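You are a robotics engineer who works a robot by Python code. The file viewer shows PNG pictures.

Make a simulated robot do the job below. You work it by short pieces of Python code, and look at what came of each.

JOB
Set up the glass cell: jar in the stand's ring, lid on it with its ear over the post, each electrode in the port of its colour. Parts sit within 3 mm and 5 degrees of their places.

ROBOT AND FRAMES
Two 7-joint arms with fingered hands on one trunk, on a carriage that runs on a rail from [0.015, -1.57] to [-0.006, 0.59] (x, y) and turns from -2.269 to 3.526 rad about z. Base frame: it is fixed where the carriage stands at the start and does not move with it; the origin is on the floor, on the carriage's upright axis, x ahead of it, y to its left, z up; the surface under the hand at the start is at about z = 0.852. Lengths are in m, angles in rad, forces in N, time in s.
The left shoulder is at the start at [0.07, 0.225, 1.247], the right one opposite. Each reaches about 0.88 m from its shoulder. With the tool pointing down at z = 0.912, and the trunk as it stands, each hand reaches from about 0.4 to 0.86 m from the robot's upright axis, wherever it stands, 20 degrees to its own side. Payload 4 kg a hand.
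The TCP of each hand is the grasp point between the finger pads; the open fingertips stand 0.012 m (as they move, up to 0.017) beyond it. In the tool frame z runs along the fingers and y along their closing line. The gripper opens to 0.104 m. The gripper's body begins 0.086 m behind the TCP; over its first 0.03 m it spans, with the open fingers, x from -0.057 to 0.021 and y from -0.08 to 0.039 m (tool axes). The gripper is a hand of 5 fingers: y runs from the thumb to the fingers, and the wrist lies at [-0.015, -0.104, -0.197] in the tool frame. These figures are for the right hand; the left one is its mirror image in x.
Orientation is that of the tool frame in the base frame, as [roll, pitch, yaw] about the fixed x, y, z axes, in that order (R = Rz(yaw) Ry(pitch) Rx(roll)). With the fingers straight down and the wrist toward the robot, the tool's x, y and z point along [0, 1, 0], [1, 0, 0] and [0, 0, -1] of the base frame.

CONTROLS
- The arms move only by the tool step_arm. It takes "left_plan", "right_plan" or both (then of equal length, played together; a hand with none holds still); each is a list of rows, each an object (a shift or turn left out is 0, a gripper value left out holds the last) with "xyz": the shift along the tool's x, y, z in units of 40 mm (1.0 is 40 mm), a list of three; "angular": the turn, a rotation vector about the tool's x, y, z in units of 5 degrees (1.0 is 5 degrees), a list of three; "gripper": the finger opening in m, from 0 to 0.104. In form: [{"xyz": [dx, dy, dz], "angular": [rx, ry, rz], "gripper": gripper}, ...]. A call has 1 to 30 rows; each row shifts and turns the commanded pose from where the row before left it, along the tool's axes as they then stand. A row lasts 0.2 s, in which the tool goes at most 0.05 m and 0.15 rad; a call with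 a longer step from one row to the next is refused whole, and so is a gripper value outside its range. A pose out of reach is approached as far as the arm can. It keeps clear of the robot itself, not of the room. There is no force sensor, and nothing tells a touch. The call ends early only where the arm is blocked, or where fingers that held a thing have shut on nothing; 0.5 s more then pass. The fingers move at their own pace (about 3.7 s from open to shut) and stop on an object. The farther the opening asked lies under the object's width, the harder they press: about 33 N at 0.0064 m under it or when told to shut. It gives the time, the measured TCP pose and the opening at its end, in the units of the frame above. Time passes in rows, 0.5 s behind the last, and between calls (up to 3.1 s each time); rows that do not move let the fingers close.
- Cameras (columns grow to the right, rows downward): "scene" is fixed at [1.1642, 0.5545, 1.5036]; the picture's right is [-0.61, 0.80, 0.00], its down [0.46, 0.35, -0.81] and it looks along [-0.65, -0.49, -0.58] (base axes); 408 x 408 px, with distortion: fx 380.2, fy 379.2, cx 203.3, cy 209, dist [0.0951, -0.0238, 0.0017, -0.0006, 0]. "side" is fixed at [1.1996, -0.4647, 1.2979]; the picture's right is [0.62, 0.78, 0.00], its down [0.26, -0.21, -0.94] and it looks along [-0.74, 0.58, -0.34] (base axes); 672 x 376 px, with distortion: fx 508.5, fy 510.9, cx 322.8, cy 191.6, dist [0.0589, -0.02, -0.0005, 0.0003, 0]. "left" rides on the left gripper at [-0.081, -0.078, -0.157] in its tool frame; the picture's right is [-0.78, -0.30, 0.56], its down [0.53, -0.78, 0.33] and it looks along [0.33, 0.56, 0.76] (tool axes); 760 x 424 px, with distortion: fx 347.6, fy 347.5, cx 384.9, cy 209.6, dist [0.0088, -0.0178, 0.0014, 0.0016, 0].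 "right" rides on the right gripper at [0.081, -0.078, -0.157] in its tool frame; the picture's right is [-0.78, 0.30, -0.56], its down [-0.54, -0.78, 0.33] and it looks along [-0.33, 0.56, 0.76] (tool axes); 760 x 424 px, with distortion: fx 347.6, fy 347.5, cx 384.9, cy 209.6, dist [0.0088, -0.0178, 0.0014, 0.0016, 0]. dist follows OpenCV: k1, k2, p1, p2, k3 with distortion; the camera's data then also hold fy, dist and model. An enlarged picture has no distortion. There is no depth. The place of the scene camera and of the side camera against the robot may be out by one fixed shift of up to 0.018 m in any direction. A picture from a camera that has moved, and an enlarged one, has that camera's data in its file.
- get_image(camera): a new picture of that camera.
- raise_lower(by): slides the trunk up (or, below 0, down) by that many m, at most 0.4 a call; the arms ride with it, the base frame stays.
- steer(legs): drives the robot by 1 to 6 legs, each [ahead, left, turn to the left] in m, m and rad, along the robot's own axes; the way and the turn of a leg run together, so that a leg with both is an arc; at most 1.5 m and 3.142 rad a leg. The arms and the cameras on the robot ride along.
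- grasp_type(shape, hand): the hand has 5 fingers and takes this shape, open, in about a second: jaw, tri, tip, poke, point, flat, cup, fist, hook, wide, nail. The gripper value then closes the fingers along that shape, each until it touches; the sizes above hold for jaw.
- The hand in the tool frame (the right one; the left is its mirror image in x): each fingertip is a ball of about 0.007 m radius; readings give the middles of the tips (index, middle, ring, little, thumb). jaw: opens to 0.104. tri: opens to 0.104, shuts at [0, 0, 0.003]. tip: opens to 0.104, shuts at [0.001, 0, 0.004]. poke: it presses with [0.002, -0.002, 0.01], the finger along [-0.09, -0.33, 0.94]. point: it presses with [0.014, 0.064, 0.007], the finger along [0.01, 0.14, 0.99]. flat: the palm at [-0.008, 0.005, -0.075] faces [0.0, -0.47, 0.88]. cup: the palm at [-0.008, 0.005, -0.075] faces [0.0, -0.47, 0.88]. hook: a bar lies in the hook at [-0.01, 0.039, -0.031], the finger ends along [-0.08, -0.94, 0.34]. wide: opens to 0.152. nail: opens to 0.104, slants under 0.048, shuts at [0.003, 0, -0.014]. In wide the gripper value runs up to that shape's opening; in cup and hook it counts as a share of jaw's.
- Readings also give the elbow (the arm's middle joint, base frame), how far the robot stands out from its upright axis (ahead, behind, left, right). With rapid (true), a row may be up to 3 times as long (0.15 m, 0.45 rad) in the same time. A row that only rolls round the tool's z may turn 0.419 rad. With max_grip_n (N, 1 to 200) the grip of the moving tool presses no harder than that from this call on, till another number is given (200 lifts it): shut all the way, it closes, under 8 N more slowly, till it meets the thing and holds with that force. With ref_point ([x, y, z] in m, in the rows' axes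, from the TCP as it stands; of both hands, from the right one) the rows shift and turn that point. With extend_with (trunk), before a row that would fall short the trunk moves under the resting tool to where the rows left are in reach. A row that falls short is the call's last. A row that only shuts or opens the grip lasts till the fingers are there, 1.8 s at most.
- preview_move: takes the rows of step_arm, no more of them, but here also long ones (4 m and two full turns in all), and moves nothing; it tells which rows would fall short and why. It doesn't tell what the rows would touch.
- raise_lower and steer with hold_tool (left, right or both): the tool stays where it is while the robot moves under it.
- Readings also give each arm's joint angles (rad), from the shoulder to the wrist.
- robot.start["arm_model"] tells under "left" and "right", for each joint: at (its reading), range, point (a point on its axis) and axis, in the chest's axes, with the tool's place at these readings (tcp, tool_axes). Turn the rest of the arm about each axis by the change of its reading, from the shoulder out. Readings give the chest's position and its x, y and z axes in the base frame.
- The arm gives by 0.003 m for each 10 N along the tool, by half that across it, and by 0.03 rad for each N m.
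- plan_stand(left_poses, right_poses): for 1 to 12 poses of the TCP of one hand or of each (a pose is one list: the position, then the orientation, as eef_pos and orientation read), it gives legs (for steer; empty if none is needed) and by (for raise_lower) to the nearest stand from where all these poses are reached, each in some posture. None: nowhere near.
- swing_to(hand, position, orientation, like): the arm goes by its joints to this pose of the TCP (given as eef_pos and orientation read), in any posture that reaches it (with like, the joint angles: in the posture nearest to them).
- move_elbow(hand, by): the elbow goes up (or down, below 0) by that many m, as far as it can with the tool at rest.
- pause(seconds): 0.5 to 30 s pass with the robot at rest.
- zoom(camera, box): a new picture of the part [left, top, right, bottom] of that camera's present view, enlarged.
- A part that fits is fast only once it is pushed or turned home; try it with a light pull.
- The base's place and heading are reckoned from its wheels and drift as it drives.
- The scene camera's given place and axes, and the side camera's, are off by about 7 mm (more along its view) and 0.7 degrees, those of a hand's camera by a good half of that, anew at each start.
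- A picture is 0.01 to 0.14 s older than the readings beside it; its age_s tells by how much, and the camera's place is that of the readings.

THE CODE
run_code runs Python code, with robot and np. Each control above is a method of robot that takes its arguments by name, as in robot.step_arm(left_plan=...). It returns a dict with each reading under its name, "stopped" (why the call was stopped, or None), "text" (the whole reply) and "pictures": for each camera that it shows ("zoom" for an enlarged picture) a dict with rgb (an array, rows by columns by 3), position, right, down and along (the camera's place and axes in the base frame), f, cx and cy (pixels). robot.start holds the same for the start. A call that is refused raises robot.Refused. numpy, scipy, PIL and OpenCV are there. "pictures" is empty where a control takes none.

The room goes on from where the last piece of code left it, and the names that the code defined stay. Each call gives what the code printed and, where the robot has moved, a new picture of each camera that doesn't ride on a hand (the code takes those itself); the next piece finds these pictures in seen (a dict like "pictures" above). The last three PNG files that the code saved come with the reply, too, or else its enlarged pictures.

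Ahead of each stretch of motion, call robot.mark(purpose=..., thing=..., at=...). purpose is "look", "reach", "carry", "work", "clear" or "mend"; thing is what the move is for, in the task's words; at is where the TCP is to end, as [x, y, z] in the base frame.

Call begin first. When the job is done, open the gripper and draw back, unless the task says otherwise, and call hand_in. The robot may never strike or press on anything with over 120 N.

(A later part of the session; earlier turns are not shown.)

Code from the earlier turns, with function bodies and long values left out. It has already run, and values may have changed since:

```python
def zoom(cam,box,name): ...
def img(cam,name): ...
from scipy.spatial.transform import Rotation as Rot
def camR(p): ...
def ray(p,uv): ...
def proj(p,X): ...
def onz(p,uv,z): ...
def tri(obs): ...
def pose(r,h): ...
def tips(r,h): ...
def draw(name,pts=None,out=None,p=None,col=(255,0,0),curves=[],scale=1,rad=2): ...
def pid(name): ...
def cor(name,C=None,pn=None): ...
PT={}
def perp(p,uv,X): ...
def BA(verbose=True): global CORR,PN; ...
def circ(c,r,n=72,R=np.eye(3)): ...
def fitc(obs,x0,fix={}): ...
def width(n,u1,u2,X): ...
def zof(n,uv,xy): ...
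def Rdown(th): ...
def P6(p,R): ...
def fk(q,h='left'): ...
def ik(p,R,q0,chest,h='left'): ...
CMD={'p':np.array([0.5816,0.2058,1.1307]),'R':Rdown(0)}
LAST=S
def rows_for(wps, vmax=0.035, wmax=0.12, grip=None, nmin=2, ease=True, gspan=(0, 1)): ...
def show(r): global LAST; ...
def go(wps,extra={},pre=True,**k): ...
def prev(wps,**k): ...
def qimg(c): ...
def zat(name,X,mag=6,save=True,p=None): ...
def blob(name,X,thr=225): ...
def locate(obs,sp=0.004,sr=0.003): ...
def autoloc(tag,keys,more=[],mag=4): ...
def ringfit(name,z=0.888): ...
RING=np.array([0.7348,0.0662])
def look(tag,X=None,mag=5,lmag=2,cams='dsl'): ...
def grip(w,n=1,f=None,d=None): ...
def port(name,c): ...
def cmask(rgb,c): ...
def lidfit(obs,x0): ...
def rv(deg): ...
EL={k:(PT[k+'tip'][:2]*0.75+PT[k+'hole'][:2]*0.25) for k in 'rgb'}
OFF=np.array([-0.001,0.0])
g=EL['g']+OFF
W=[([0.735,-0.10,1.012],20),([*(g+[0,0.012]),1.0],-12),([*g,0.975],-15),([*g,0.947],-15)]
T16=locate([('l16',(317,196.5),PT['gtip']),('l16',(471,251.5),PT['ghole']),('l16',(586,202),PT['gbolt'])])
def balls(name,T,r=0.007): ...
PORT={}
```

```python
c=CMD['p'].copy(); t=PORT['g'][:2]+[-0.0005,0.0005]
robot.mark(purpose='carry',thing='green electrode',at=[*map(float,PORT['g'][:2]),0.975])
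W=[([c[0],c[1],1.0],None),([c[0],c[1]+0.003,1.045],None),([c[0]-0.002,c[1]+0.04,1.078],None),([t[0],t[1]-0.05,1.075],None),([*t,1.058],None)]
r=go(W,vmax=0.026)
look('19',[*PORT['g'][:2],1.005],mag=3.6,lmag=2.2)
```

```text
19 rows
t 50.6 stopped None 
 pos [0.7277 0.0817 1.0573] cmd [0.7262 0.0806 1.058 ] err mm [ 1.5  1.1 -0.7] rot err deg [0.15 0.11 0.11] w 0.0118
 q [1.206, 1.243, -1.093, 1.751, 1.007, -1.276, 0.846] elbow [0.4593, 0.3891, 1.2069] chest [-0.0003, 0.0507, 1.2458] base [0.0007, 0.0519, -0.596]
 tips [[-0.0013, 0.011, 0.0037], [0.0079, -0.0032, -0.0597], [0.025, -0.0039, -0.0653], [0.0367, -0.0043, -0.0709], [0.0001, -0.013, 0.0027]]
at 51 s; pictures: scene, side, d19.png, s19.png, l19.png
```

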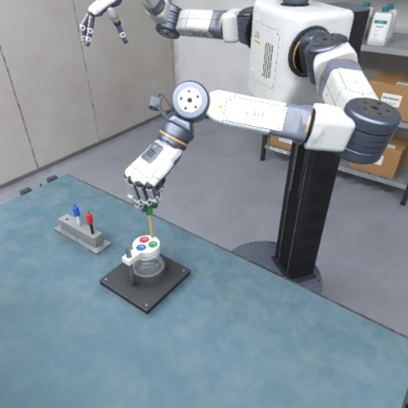

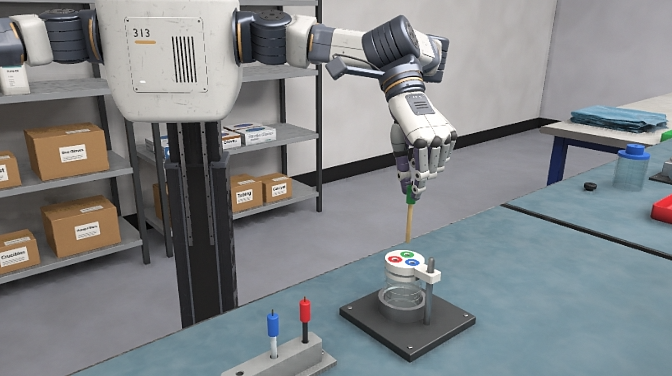

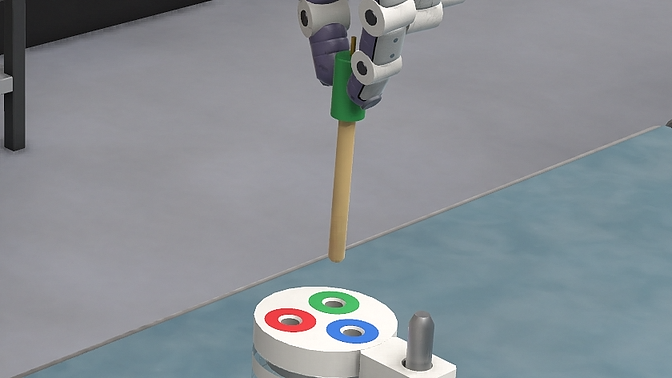

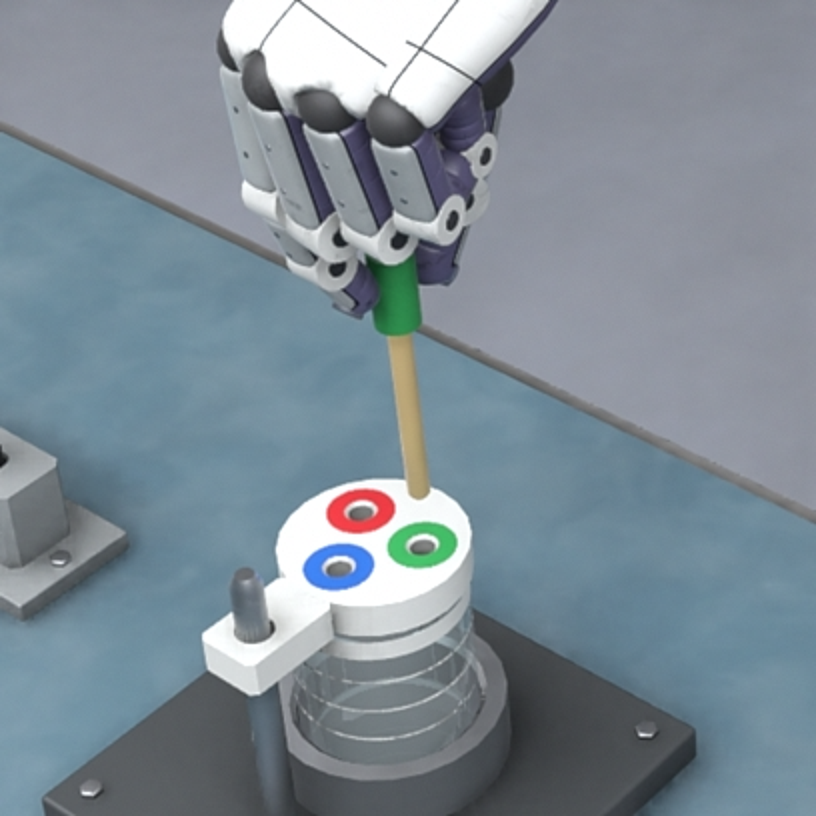

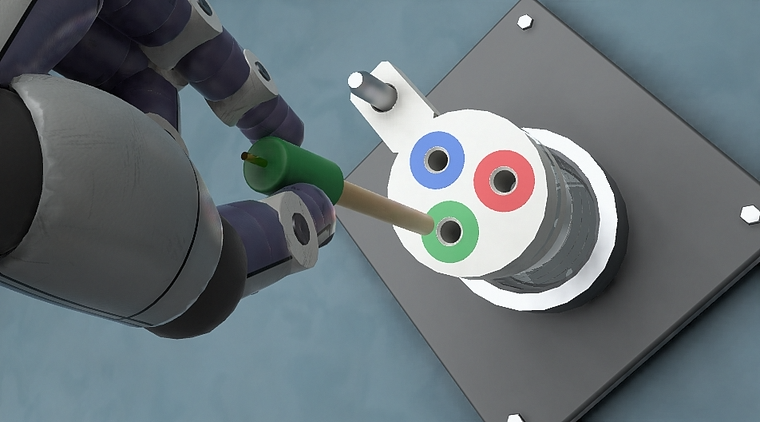

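```python
from scipy.ndimage import map_coordinates,gaussian_filter,gaussian_filter1d
def shaft(names,xy,z0,z1,rad=0.0035,span=0.007):
    zs=np.linspace(z0,z1,25); zm=zs.mean(); planes=[]
    for n in names:
        p=cor(n); im=gaussian_filter(p['rgb'].astype(float),(0.7,0.7,0))
        v=np.array(xy)-p['position'][:2]; v/=np.linalg.norm(v); lat=np.array([v[1],-v[0],0])
        st=0.00005; s=np.arange(-span-rad-0.003,span+rad+0.003,st); Gm=[]
        for z in zs:
            u=proj(p,np.array([*xy,z])+s[:,None]*lat)
            pr=np.stack([map_coordinates(im[...,k],[u[:,1],u[:,0]],order=1) for k in range(3)],1)
            Gm.append(np.sqrt(np.linalg.norm(gaussian_filter1d(pr,3,axis=0,order=1),axis=1)))
        Gm=np.array(Gm); k=int(round(rad/st)); Sc=np.roll(Gm,k,1)+np.roll(Gm,-k,1)
        ii=np.where(abs(s)<=span)[0]; f=(zs-z0)/(z1-z0)
        idx=np.round(ii[:,None,None]*(1-f)+ii[None,:,None]*f).astype(int); tot=Sc[np.arange(len(zs)),idx].sum(2)
        a,b=np.unravel_index(tot.argmax(),tot.shape); A=np.array([*xy,z0])+s[ii[a]]*lat; B=np.array([*xy,z1])+s[ii[b]]*lat
        nn=np.cross(A-p['position'],B-p['position']); nn/=np.linalg.norm(nn); planes.append((nn,nn@A))
    N=np.array([q[0] for q in planes]); D=np.array([q[1] for q in planes])
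    at=lambda z:np.array([*np.linalg.lstsq(N[:,:2],D-N[:,2]*z,rcond=None)[0],z])
    ax=at(z1)-at(z0); ax/=np.linalg.norm(ax); print('axis at',at(z0),at(z1),'lean deg',np.round(np.degrees(ax[:2]),2))
    for n in names:
        p=cor(n); v=np.array(xy)-p['position'][:2]; v/=np.linalg.norm(v); lat=np.array([v[1],-v[0],0])*rad
        L=np.array([at(z1),at(0.9537)]); draw(n,p=p,curves=[L+lat,L-lat,circ(at(0.9537),rad)],scale=2,col=(255,0,255))
    return at,ax
zat('d20',[*PORT['g'][:2],0.992],6,False);zat('s20',[*PORT['g'][:2],0.992],6,False)
at,ax=shaft(['d20','s20'],PORT['g'][:2],0.978,1.028)
print('tip z',zof('d19',(337,259),at(.975)),'cap bottom',zof('d19',(347,116),at(1.03)))
```

```text
axis at [0.7264 0.0805 0.978 ] [0.7275 0.0805 1.028 ] lean deg [ 1.3  -0.01]
tip z 0.9735970080433243 cap bottom 1.0389307988547936
at 51 s; pictures: d20_o.png, s20_o.png
```

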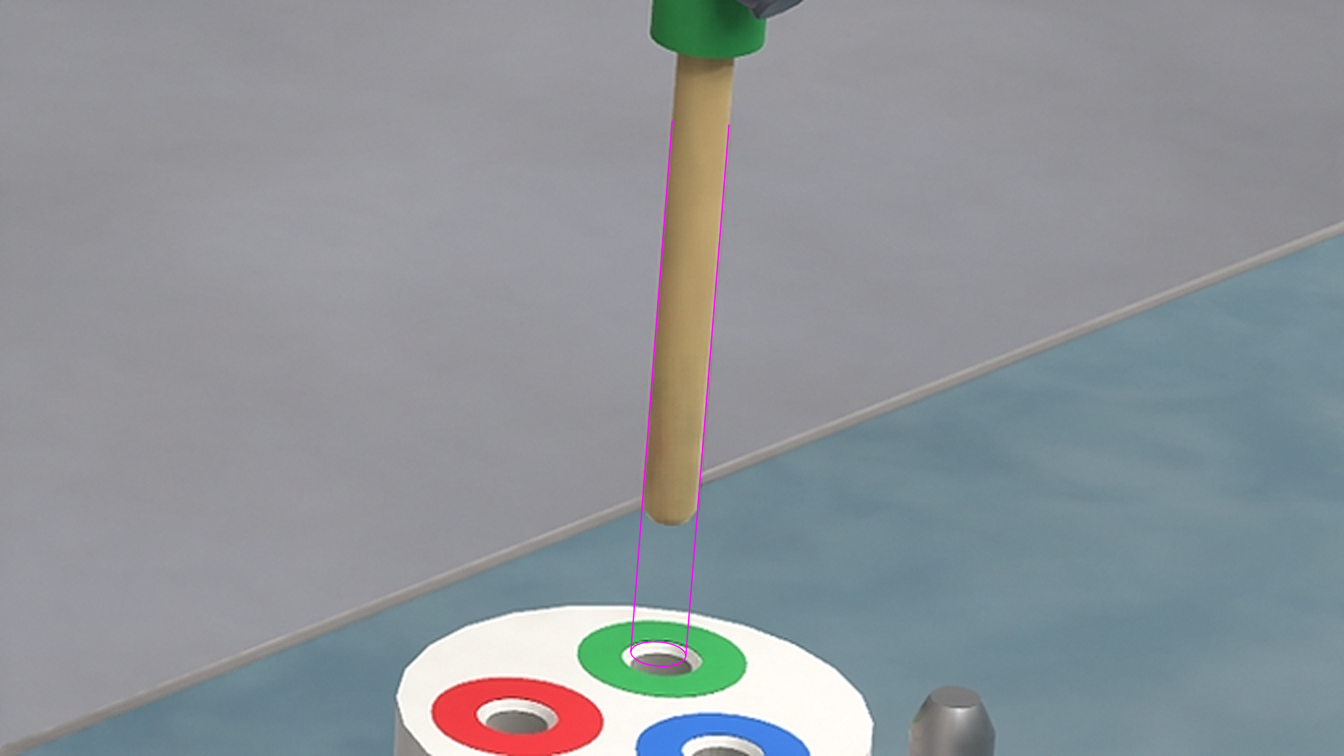

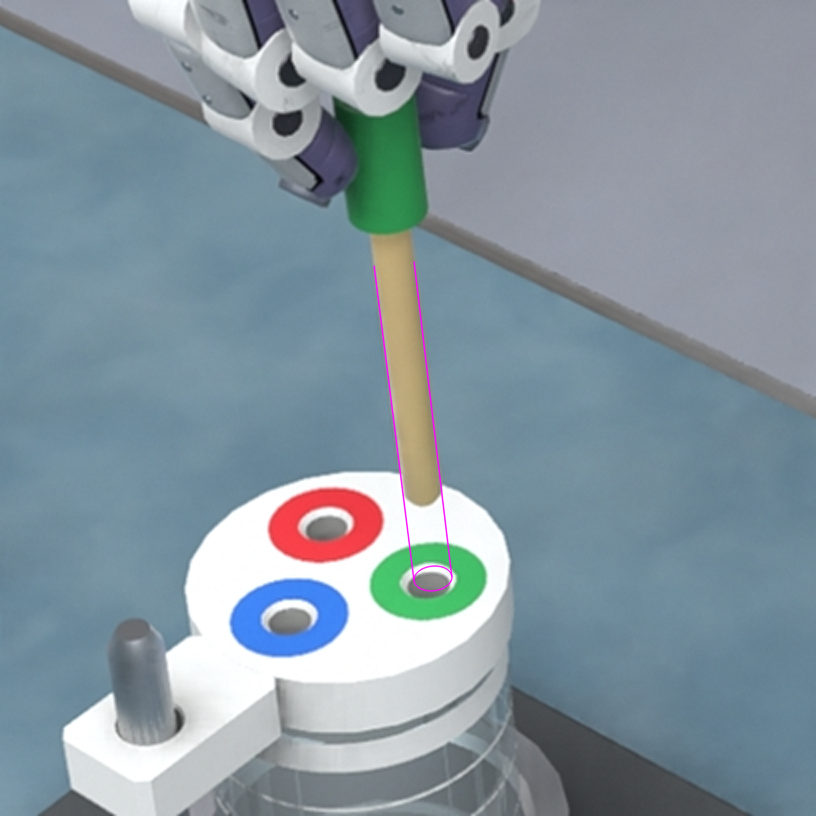

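```python
def aligned(at,ax,k):
    dR=Rot.from_rotvec(np.cross(ax,[0,0,1])).as_matrix(); top=at(CMD['p'][2])
    return CMD['p']+[*(PORT[k][:2]-top[:2]),0],dR@CMD['R']
c,Rn=aligned(at,ax,'g'); print(c-CMD['p']); ZE=c[2]-(1.0389-0.9537)
r=go([(c+[0,0,-0.012],Rn),(c+[0,0,-0.034],None)],vmax=0.007,wmax=0.02)
zat('l21',[*PORT['g'][:2],0.975],2.2)
zat('d21',[*PORT['g'][:2],0.975],6,False);zat('s21',[*PORT['g'][:2],0.975],6,False)
at,ax=shaft(['d21','s21'],PORT['g'][:2],0.958,0.995)
```

```text
[-0.0015 -0.0004  0.    ]
7 rows
t 52.2 stopped None 
 pos [0.7257 0.0802 1.0232] cmd [0.7247 0.0802 1.024 ] err mm [ 1.  -0.  -0.8] rot err deg [-0.15  0.01 -0.  ] w 0.0118
 q [1.131, 1.255, -1.117, 1.775, 0.935, -1.19, 0.908] elbow [0.4554, 0.3957, 1.2021] chest [-0.0002, 0.0505, 1.2458] base [0.0007, 0.052, -0.594]
 tips [[-0.0013, 0.011, 0.0037], [0.0079, -0.0032, -0.0597], [0.025, -0.0039, -0.0653], [0.0367, -0.0043, -0.0709], [0.0001, -0.013, 0.0027]]
axis at [0.7262 0.0803 0.958 ] [0.7261 0.0803 0.995 ] lean deg [-0.16  0.06]
at 52 s; pictures: scene, side, l21.png, d21_o.png, s21_o.png
```

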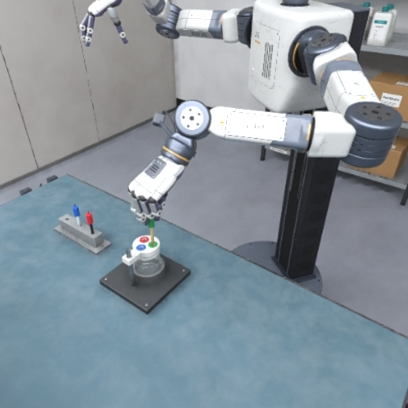

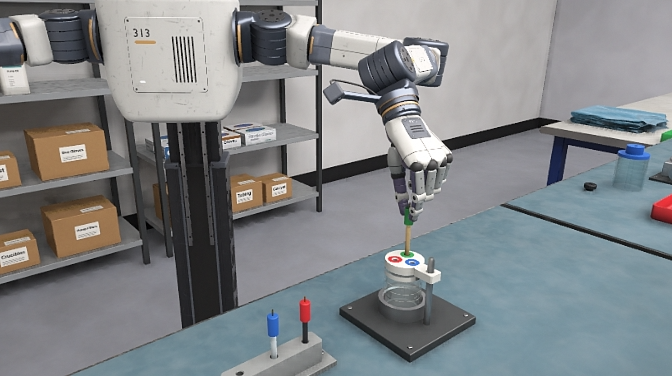

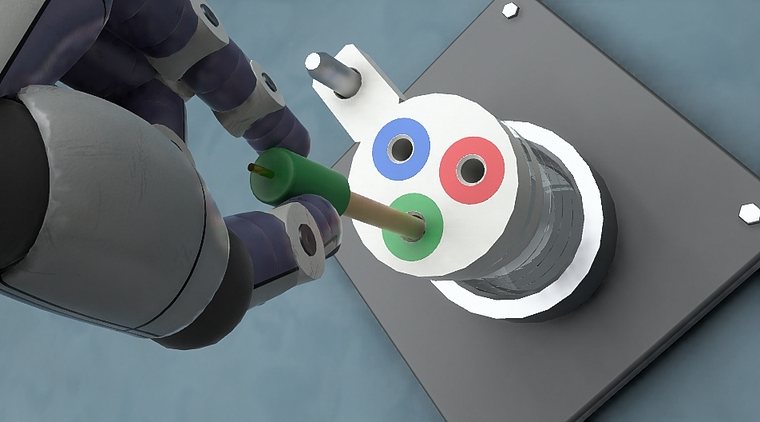

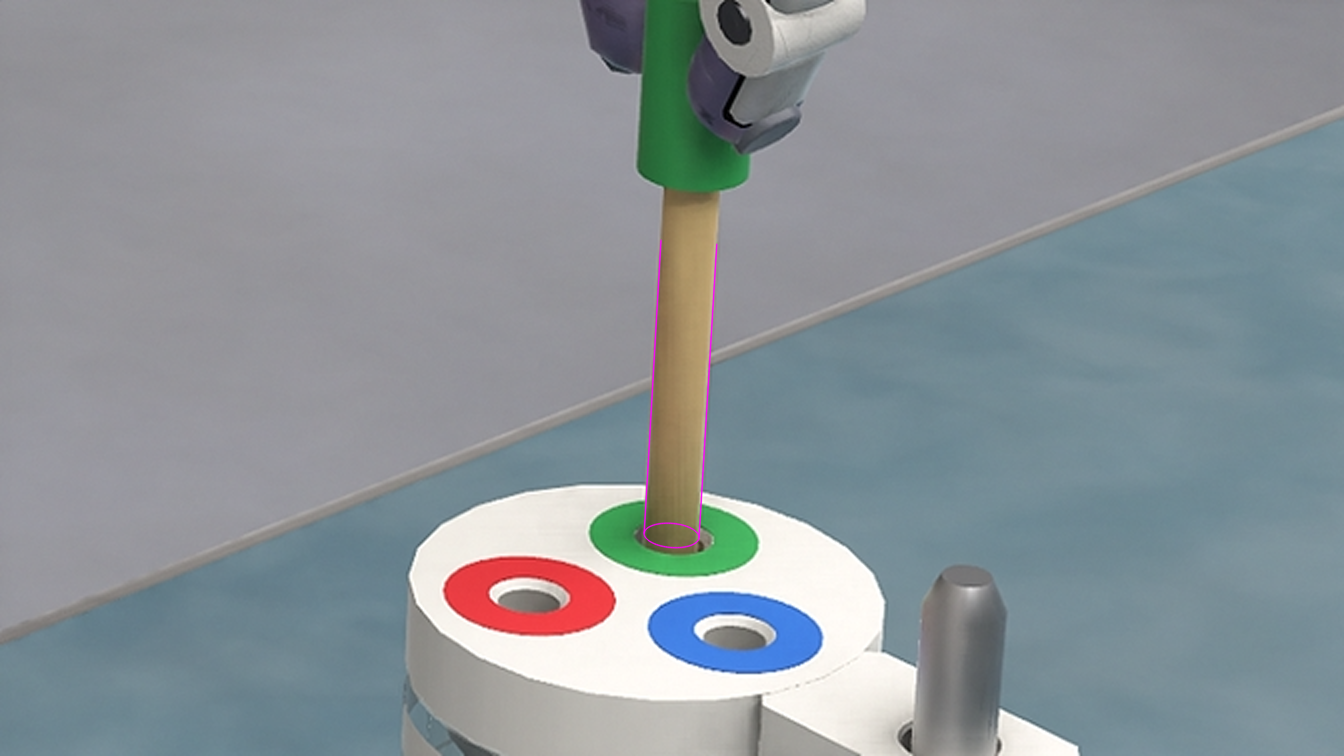

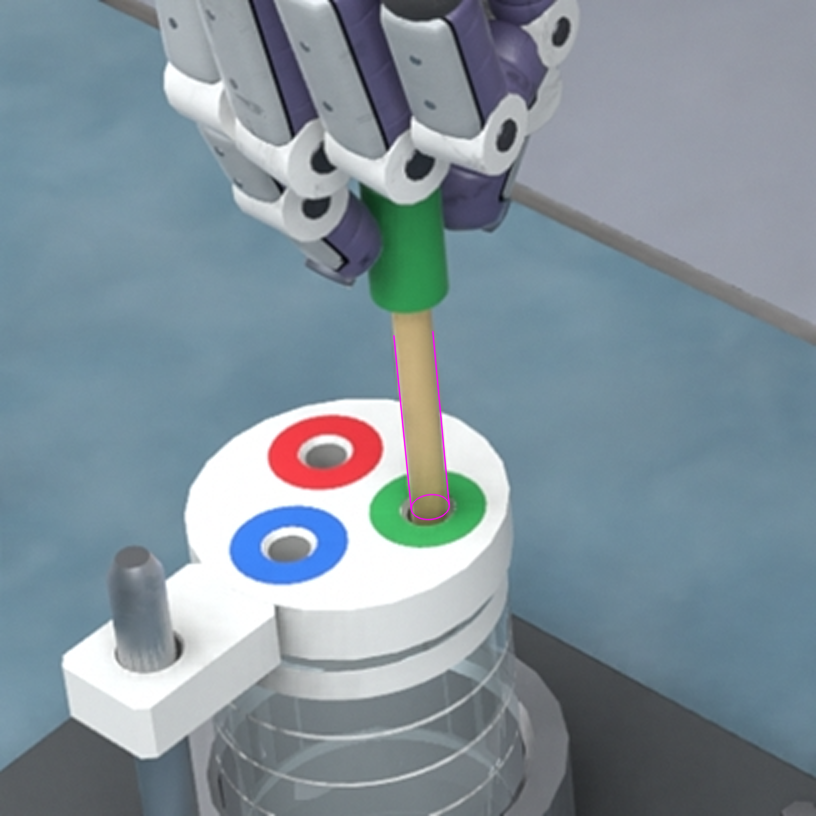

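```python
zb=zof('d21',(693/2,172/2),at(1.0)); print('cap bottom',zb)
c=CMD['p']+[0.0005,-0.0002,0.9537-zb-0.001]
r=go([(c,None)],vmax=0.011)
look('22',[*PORT['g'][:2],0.955],mag=6,lmag=2.5)
```

```text
cap bottom 1.0045114171250389
7 rows
t 53.8 stopped None 
 pos [0.7257 0.082  0.9732] cmd [0.7252 0.08   0.9722] err mm [0.5 2.  1. ] rot err deg [-0.17 -0.05  0.17] w 0.0118
 q [1.066, 1.248, -1.189, 1.751, 0.86, -1.075, 0.974] elbow [0.4576, 0.3942, 1.1925] chest [-0.0002, 0.0504, 1.2459] base [0.0007, 0.0519, -0.596]
 tips [[-0.0013, 0.011, 0.0037], [0.0079, -0.0032, -0.0597], [0.025, -0.0039, -0.0653], [0.0367, -0.0043, -0.0709], [0.0001, -0.013, 0.0027]]
at 54 s; pictures: scene, side, d22.png, s22.png, l22.png
```

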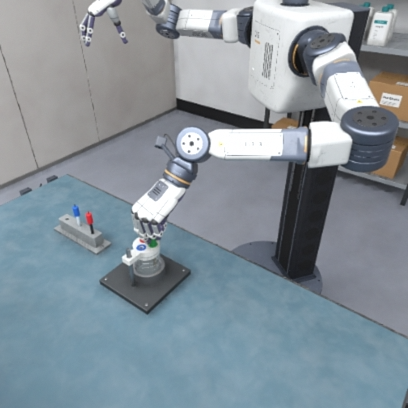

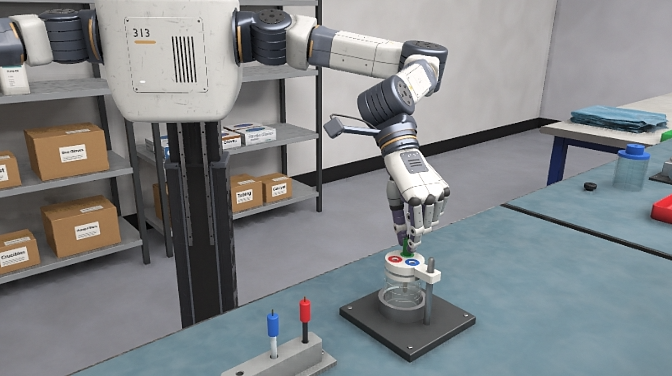

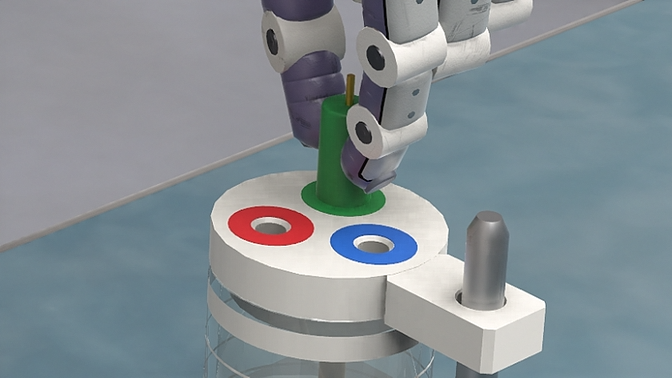

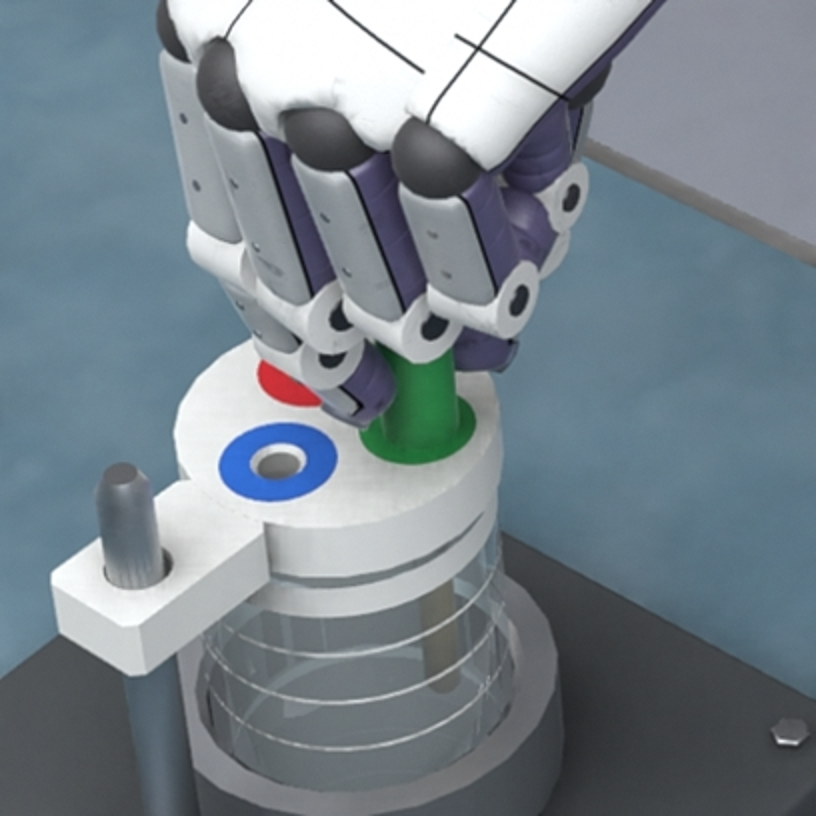

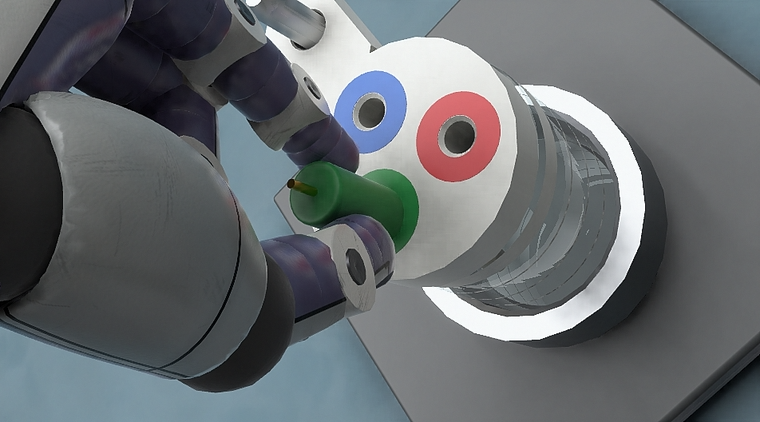

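```python
print('green pin top',zof('d22',(350.5,75),PORT['g']),'expected',0.9537+0.9609-0.9256)
c=CMD['p'].copy()
robot.mark(purpose='clear',thing='green electrode',at=[float(c[0]),float(c[1]),float(c[2])])
grip(0.028,1)
robot.mark(purpose='reach',thing='blue electrode',at=[*map(float,EL['b']),0.947])
g=EL['b']+[-0.0003,0.0003]
W=[([c[0],c[1],1.0],None),([c[0],c[1]-0.02,1.02],-17),([*(g+[0,0.025]),1.003],-47),([*g,0.975],-50),([*g,0.9475],-50)]
r=go(W,vmax=0.03)
look('23',[*EL['b'],0.935],mag=5,lmag=2.5)
```

```text
green pin top 0.9879956289959912 expected 0.9890000000000001
t 55.2 stopped None 
 pos [0.7242 0.0827 0.9716] cmd [0.7252 0.08   0.9722] err mm [-1.   2.7 -0.6] rot err deg [-0.11  0.17  0.17] w 0.0274
 q [1.066, 1.248, -1.19, 1.751, 0.86, -1.075, 0.974] elbow [0.4576, 0.3942, 1.1925] chest [-0.0002, 0.0506, 1.2459] base [0.0006, 0.052, -0.594]
 tips [[0.0003, 0.0206, 0.0039], [0.0077, -0.0038, -0.0509], [0.0255, -0.0068, -0.0581], [0.0366, -0.0078, -0.0628], [0.0002, -0.0227, 0.0038]]
14 rows
t 58.5 stopped None 
 pos [ 0.7368 -0.1734  0.946 ] cmd [ 0.7369 -0.1739  0.9475] err mm [-0.1  0.5 -1.5] rot err deg [ 0.08  0.22 -0.18] w 0.027
 q [1.206, 0.595, -1.206, 1.117, 1.096, -0.942, 0.236] elbow [0.511, 0.1887, 1.1511] chest [-0.0003, 0.0505, 1.2463] base [0.0007, 0.0519, -0.596]
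 tips [[-0.0001, 0.0222, 0.0043], [0.0086, -0.0041, -0.0464], [0.0246, -0.0067, -0.0547], [0.0355, -0.0076, -0.0617], [0.0002, -0.0227, 0.0038]]
at 59 s; pictures: scene, side, d23.png, s23.png, l23.png
```

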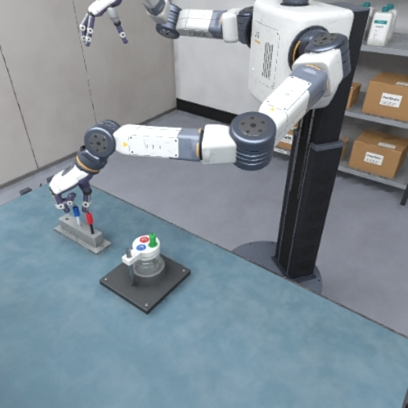

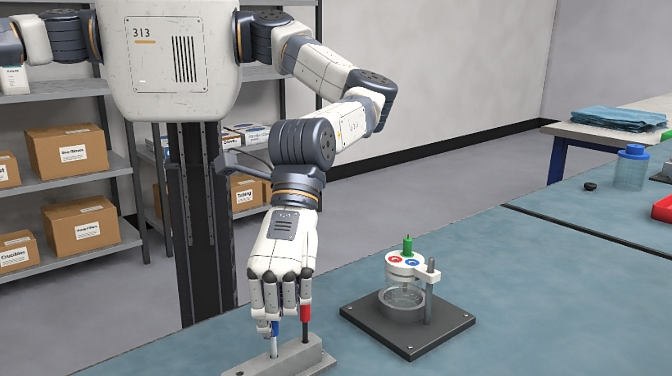

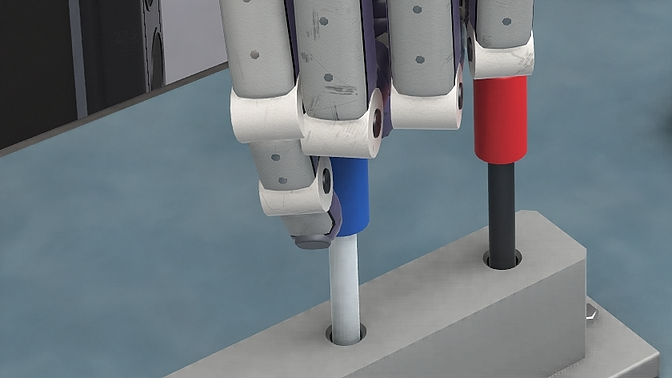

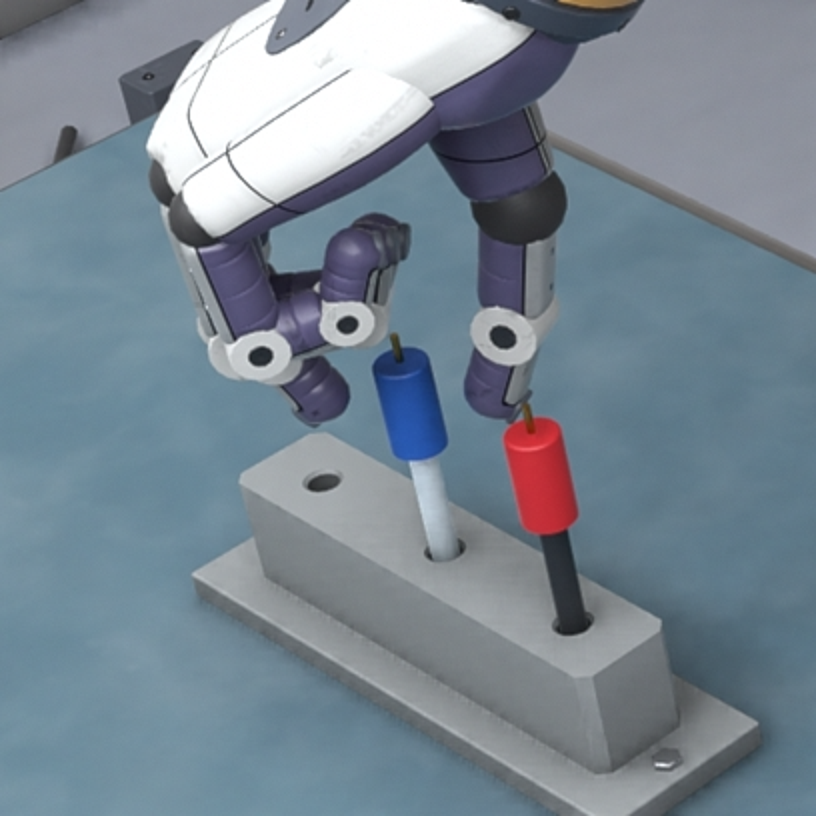

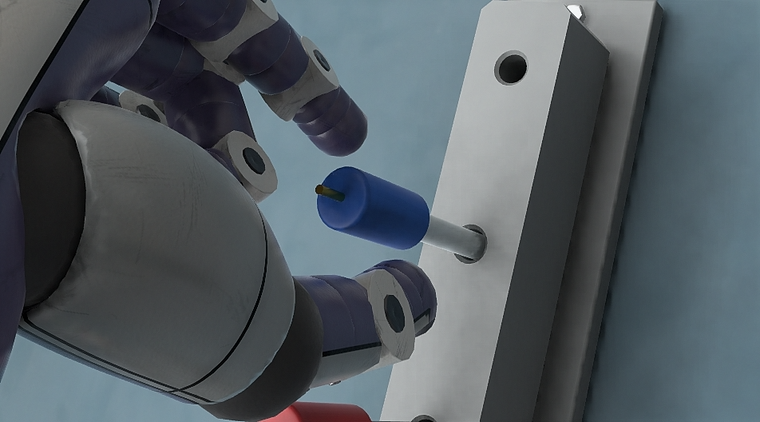

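```python
T23=locate([('l23',(319,188.5),PT['btip']),('l23',(470,243.5),PT['bhole']),('l23',(511,67.5),PT['ghole'])])
e=T23[1].T@(np.array([*EL['b'],.9435])-T23[0]); print('cap in tool',e)
zat('d24',[*RING,.955],6,False);zat('s24',[*RING,.955],6,False)
for c in 'rb':
    X,er=tri([(cor(n),port(n,c)) for n in ('d24','s24')]); print(c,X,X-PORT[c]); PORT[c]=X
d=np.array([e[0]+0.0001,e[1]-0.0002,0]); assert np.linalg.norm(d)<0.004
grip(0.006,1,9,CMD['R']@d)
look('25',[*EL['b'],0.935],mag=5,lmag=2.5)
```

```text
located TCP [ 0.7369 -0.1731  0.9463] minus cmd [-0.   0.8 -1.2] rot-cmd [-0.01  0.09 -0.16] res [0.21 0.13 0.14]
cap in tool [-0.0005  0.0011  0.0028]
r [0.7264 0.0538 0.9537] [-0.0001  0.0001 -0.    ]
b [0.7494 0.0668 0.9537] [-0.0001  0.0001 -0.    ]
t 60.3 stopped None 
 pos [ 0.7362 -0.1744  0.9465] cmd [ 0.7372 -0.1748  0.9475] err mm [-1.   0.4 -1. ] rot err deg [ 0.08  0.22 -0.18] w 0.01
 q [1.208, 0.592, -1.206, 1.11, 1.098, -0.942, 0.232] elbow [0.5072, 0.1848, 1.1514] chest [-0.0002, 0.0505, 1.2463] base [0.0006, 0.052, -0.594]
 tips [[-0.0003, 0.0096, 0.0039], [0.0095, -0.0025, -0.0547], [0.0247, -0.0067, -0.0616], [0.0357, -0.0078, -0.0677], [0.0009, -0.0143, 0.0028]]
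at 60 s; pictures: scene, side, d25.png, s25.png, l25.png
```

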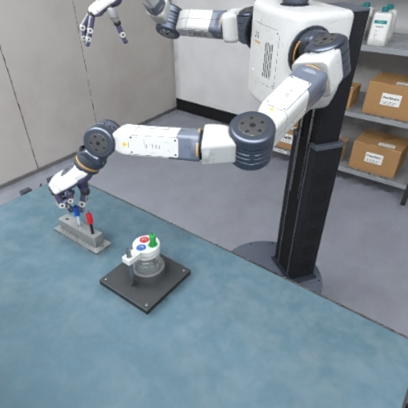

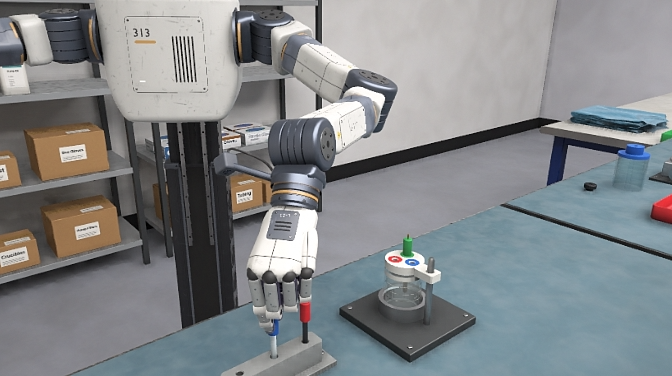

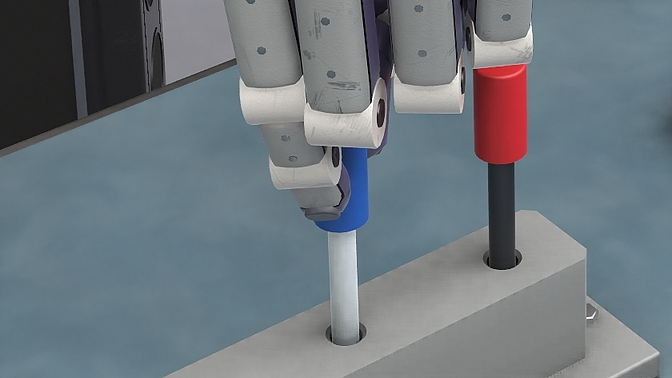

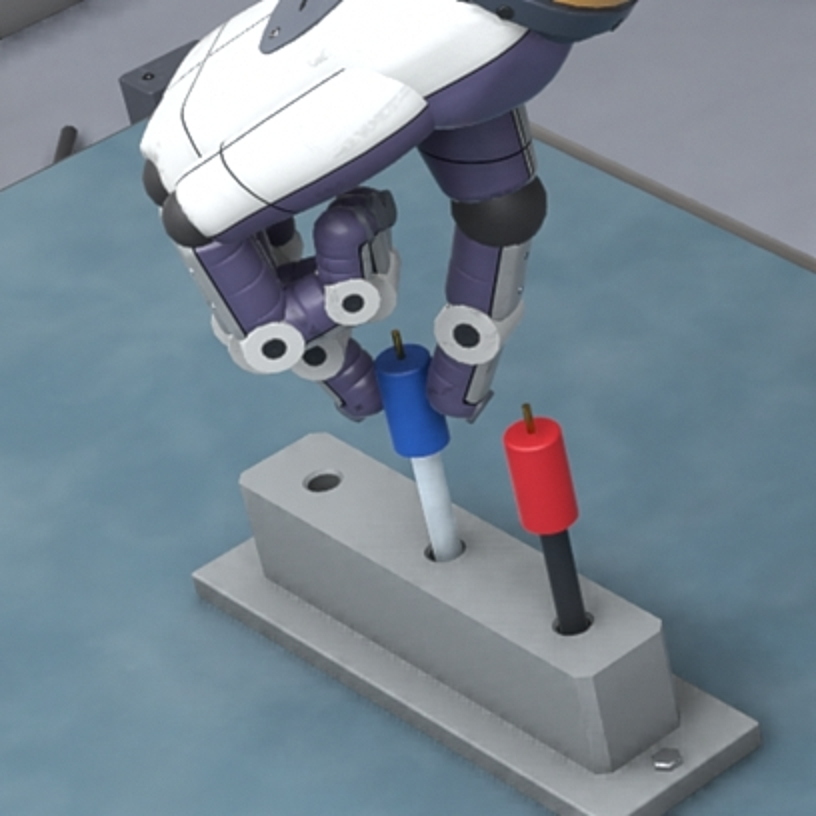

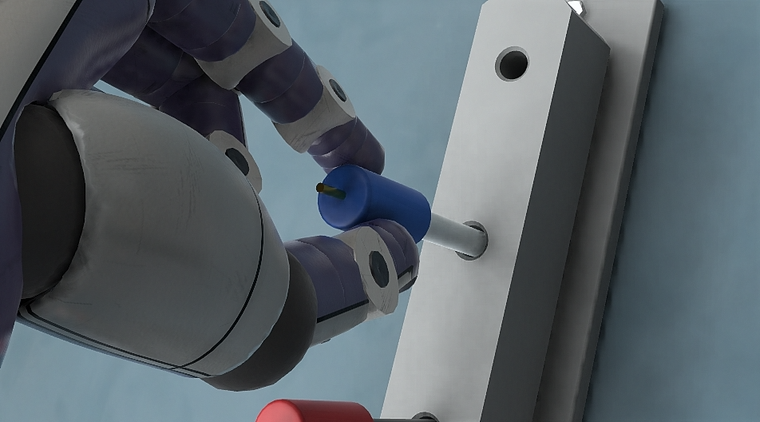

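```python
c=CMD['p'].copy(); t=PORT['b'][:2]+[-0.0005,0.0]
robot.mark(purpose='carry',thing='blue electrode',at=[*map(float,PORT['b'][:2]),0.974])
W=[([c[0],c[1],1.0],None),([c[0],c[1]+0.003,1.045],-53),([c[0]+0.002,c[1]+0.04,1.072],-64),([t[0],t[1]-0.05,1.07],-87),([*t,1.055],-92)]
r=go(W,vmax=0.026)
zat('l26',[*PORT['b'][:2],1.005],2.2)
zat('d26',[*PORT['b'][:2],0.992],6,False);zat('s26',[*PORT['b'][:2],0.992],6,False)
at,ax=shaft(['d26','s26'],PORT['b'][:2],0.976,1.026)
```

```text
16 rows
t 64.0 stopped None 
 pos [0.7501 0.0687 1.0546] cmd [0.7489 0.0668 1.055 ] err mm [ 1.2  1.9 -0.4] rot err deg [-0.1  -0.17  0.05] w 0.0101
 q [1.225, 1.026, -0.939, 1.089, 1.803, -1.428, -1.018] elbow [0.4945, 0.3274, 1.1936] chest [-0.0006, 0.0509, 1.2465] base [0.0006, 0.0519, -0.596]
 tips [[-0.0003, 0.0096, 0.0039], [0.008, -0.0026, -0.0591], [0.0254, -0.0039, -0.0663], [0.037, -0.0061, -0.0714], [-0.0007, -0.0141, 0.0029]]
axis at [0.7509 0.0701 0.976 ] [0.751  0.0701 1.026 ] lean deg [ 0.15 -0.09]
at 64 s; pictures: scene, side, l26.png, d26_o.png, s26_o.png
```

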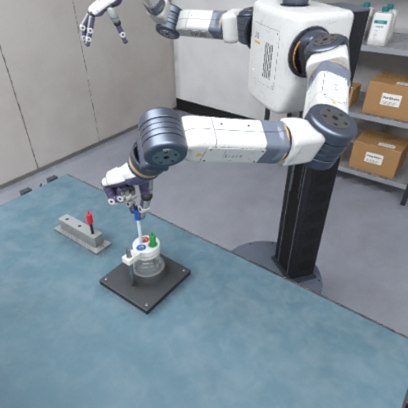

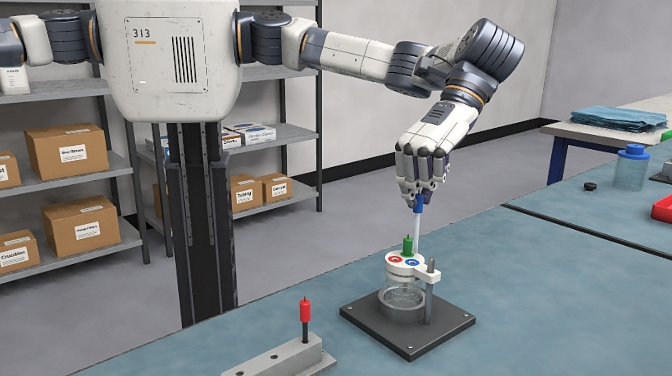

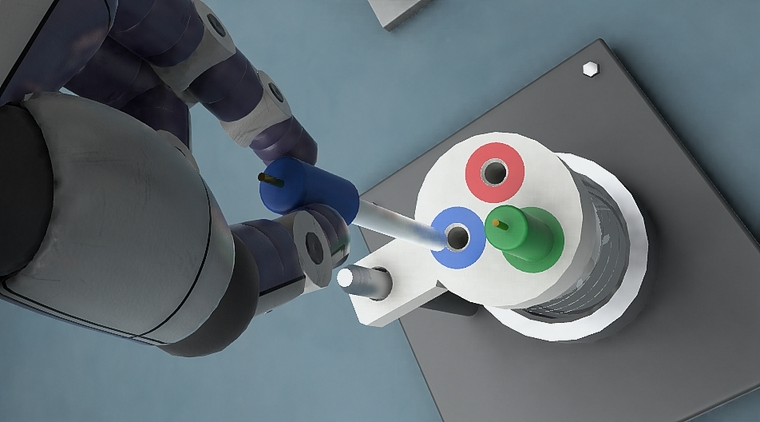

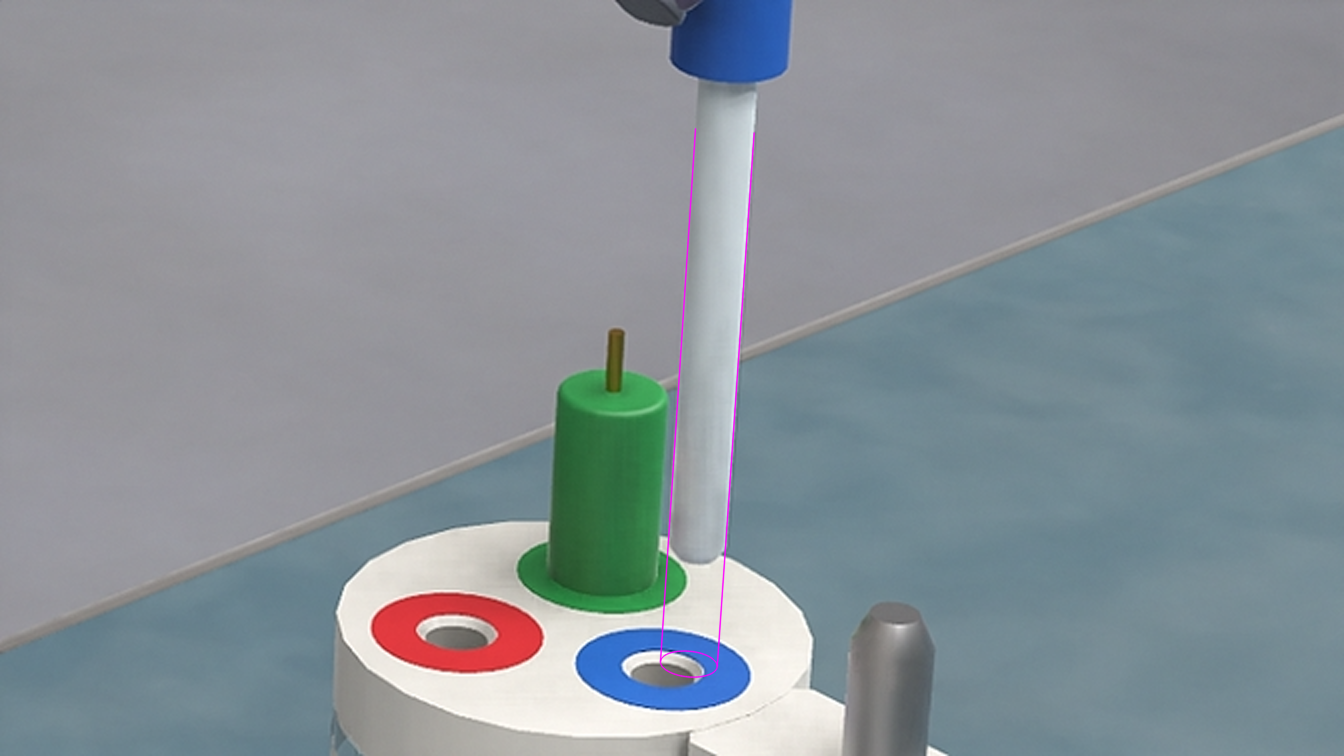

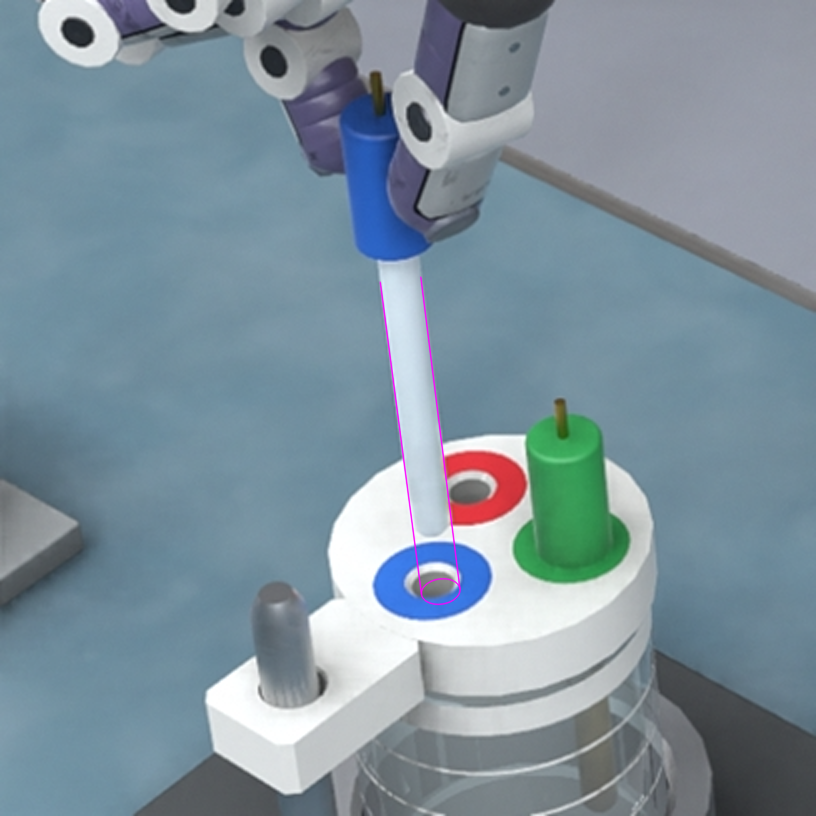

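```python
zt=zof('d26',(697/2,556/2),at(.97)); print('tip z',zt)
c=CMD['p']+[*(PORT['b'][:2]-at(0.97)[:2]-[0.0001,0.0001]),0]
r=go([(c+[0,0,0.9565-zt],None)],vmax=0.007)
zat('d27',[*PORT['b'][:2],0.985],6,False);zat('s27',[*PORT['b'][:2],0.985],6,False)
at,ax=shaft(['d27','s27'],PORT['b'][:2],0.963,1.013,span=0.003)
```

```text
tip z 0.968608105776706
4 rows
t 65.0 stopped None 
 pos [0.7478 0.0651 1.0438] cmd [0.7474 0.0634 1.0429] err mm [0.4 1.7 0.9] rot err deg [ 0.03 -0.17  0.17] w 0.0101
 q [1.203, 1.023, -0.941, 1.103, 1.801, -1.403, -1.012] elbow [0.4931, 0.3276, 1.1872] chest [-0.0005, 0.0509, 1.2465] base [0.0007, 0.0519, -0.594]
 tips [[-0.0003, 0.0096, 0.0039], [0.008, -0.0026, -0.0591], [0.0254, -0.0039, -0.0663], [0.037, -0.0061, -0.0714], [-0.0007, -0.0141, 0.0029]]
axis at [0.7484 0.0656 0.963 ] [0.7489 0.0654 1.013 ] lean deg [ 0.49 -0.22]
at 65 s; pictures: scene, side, d27_o.png, s27_o.png
```

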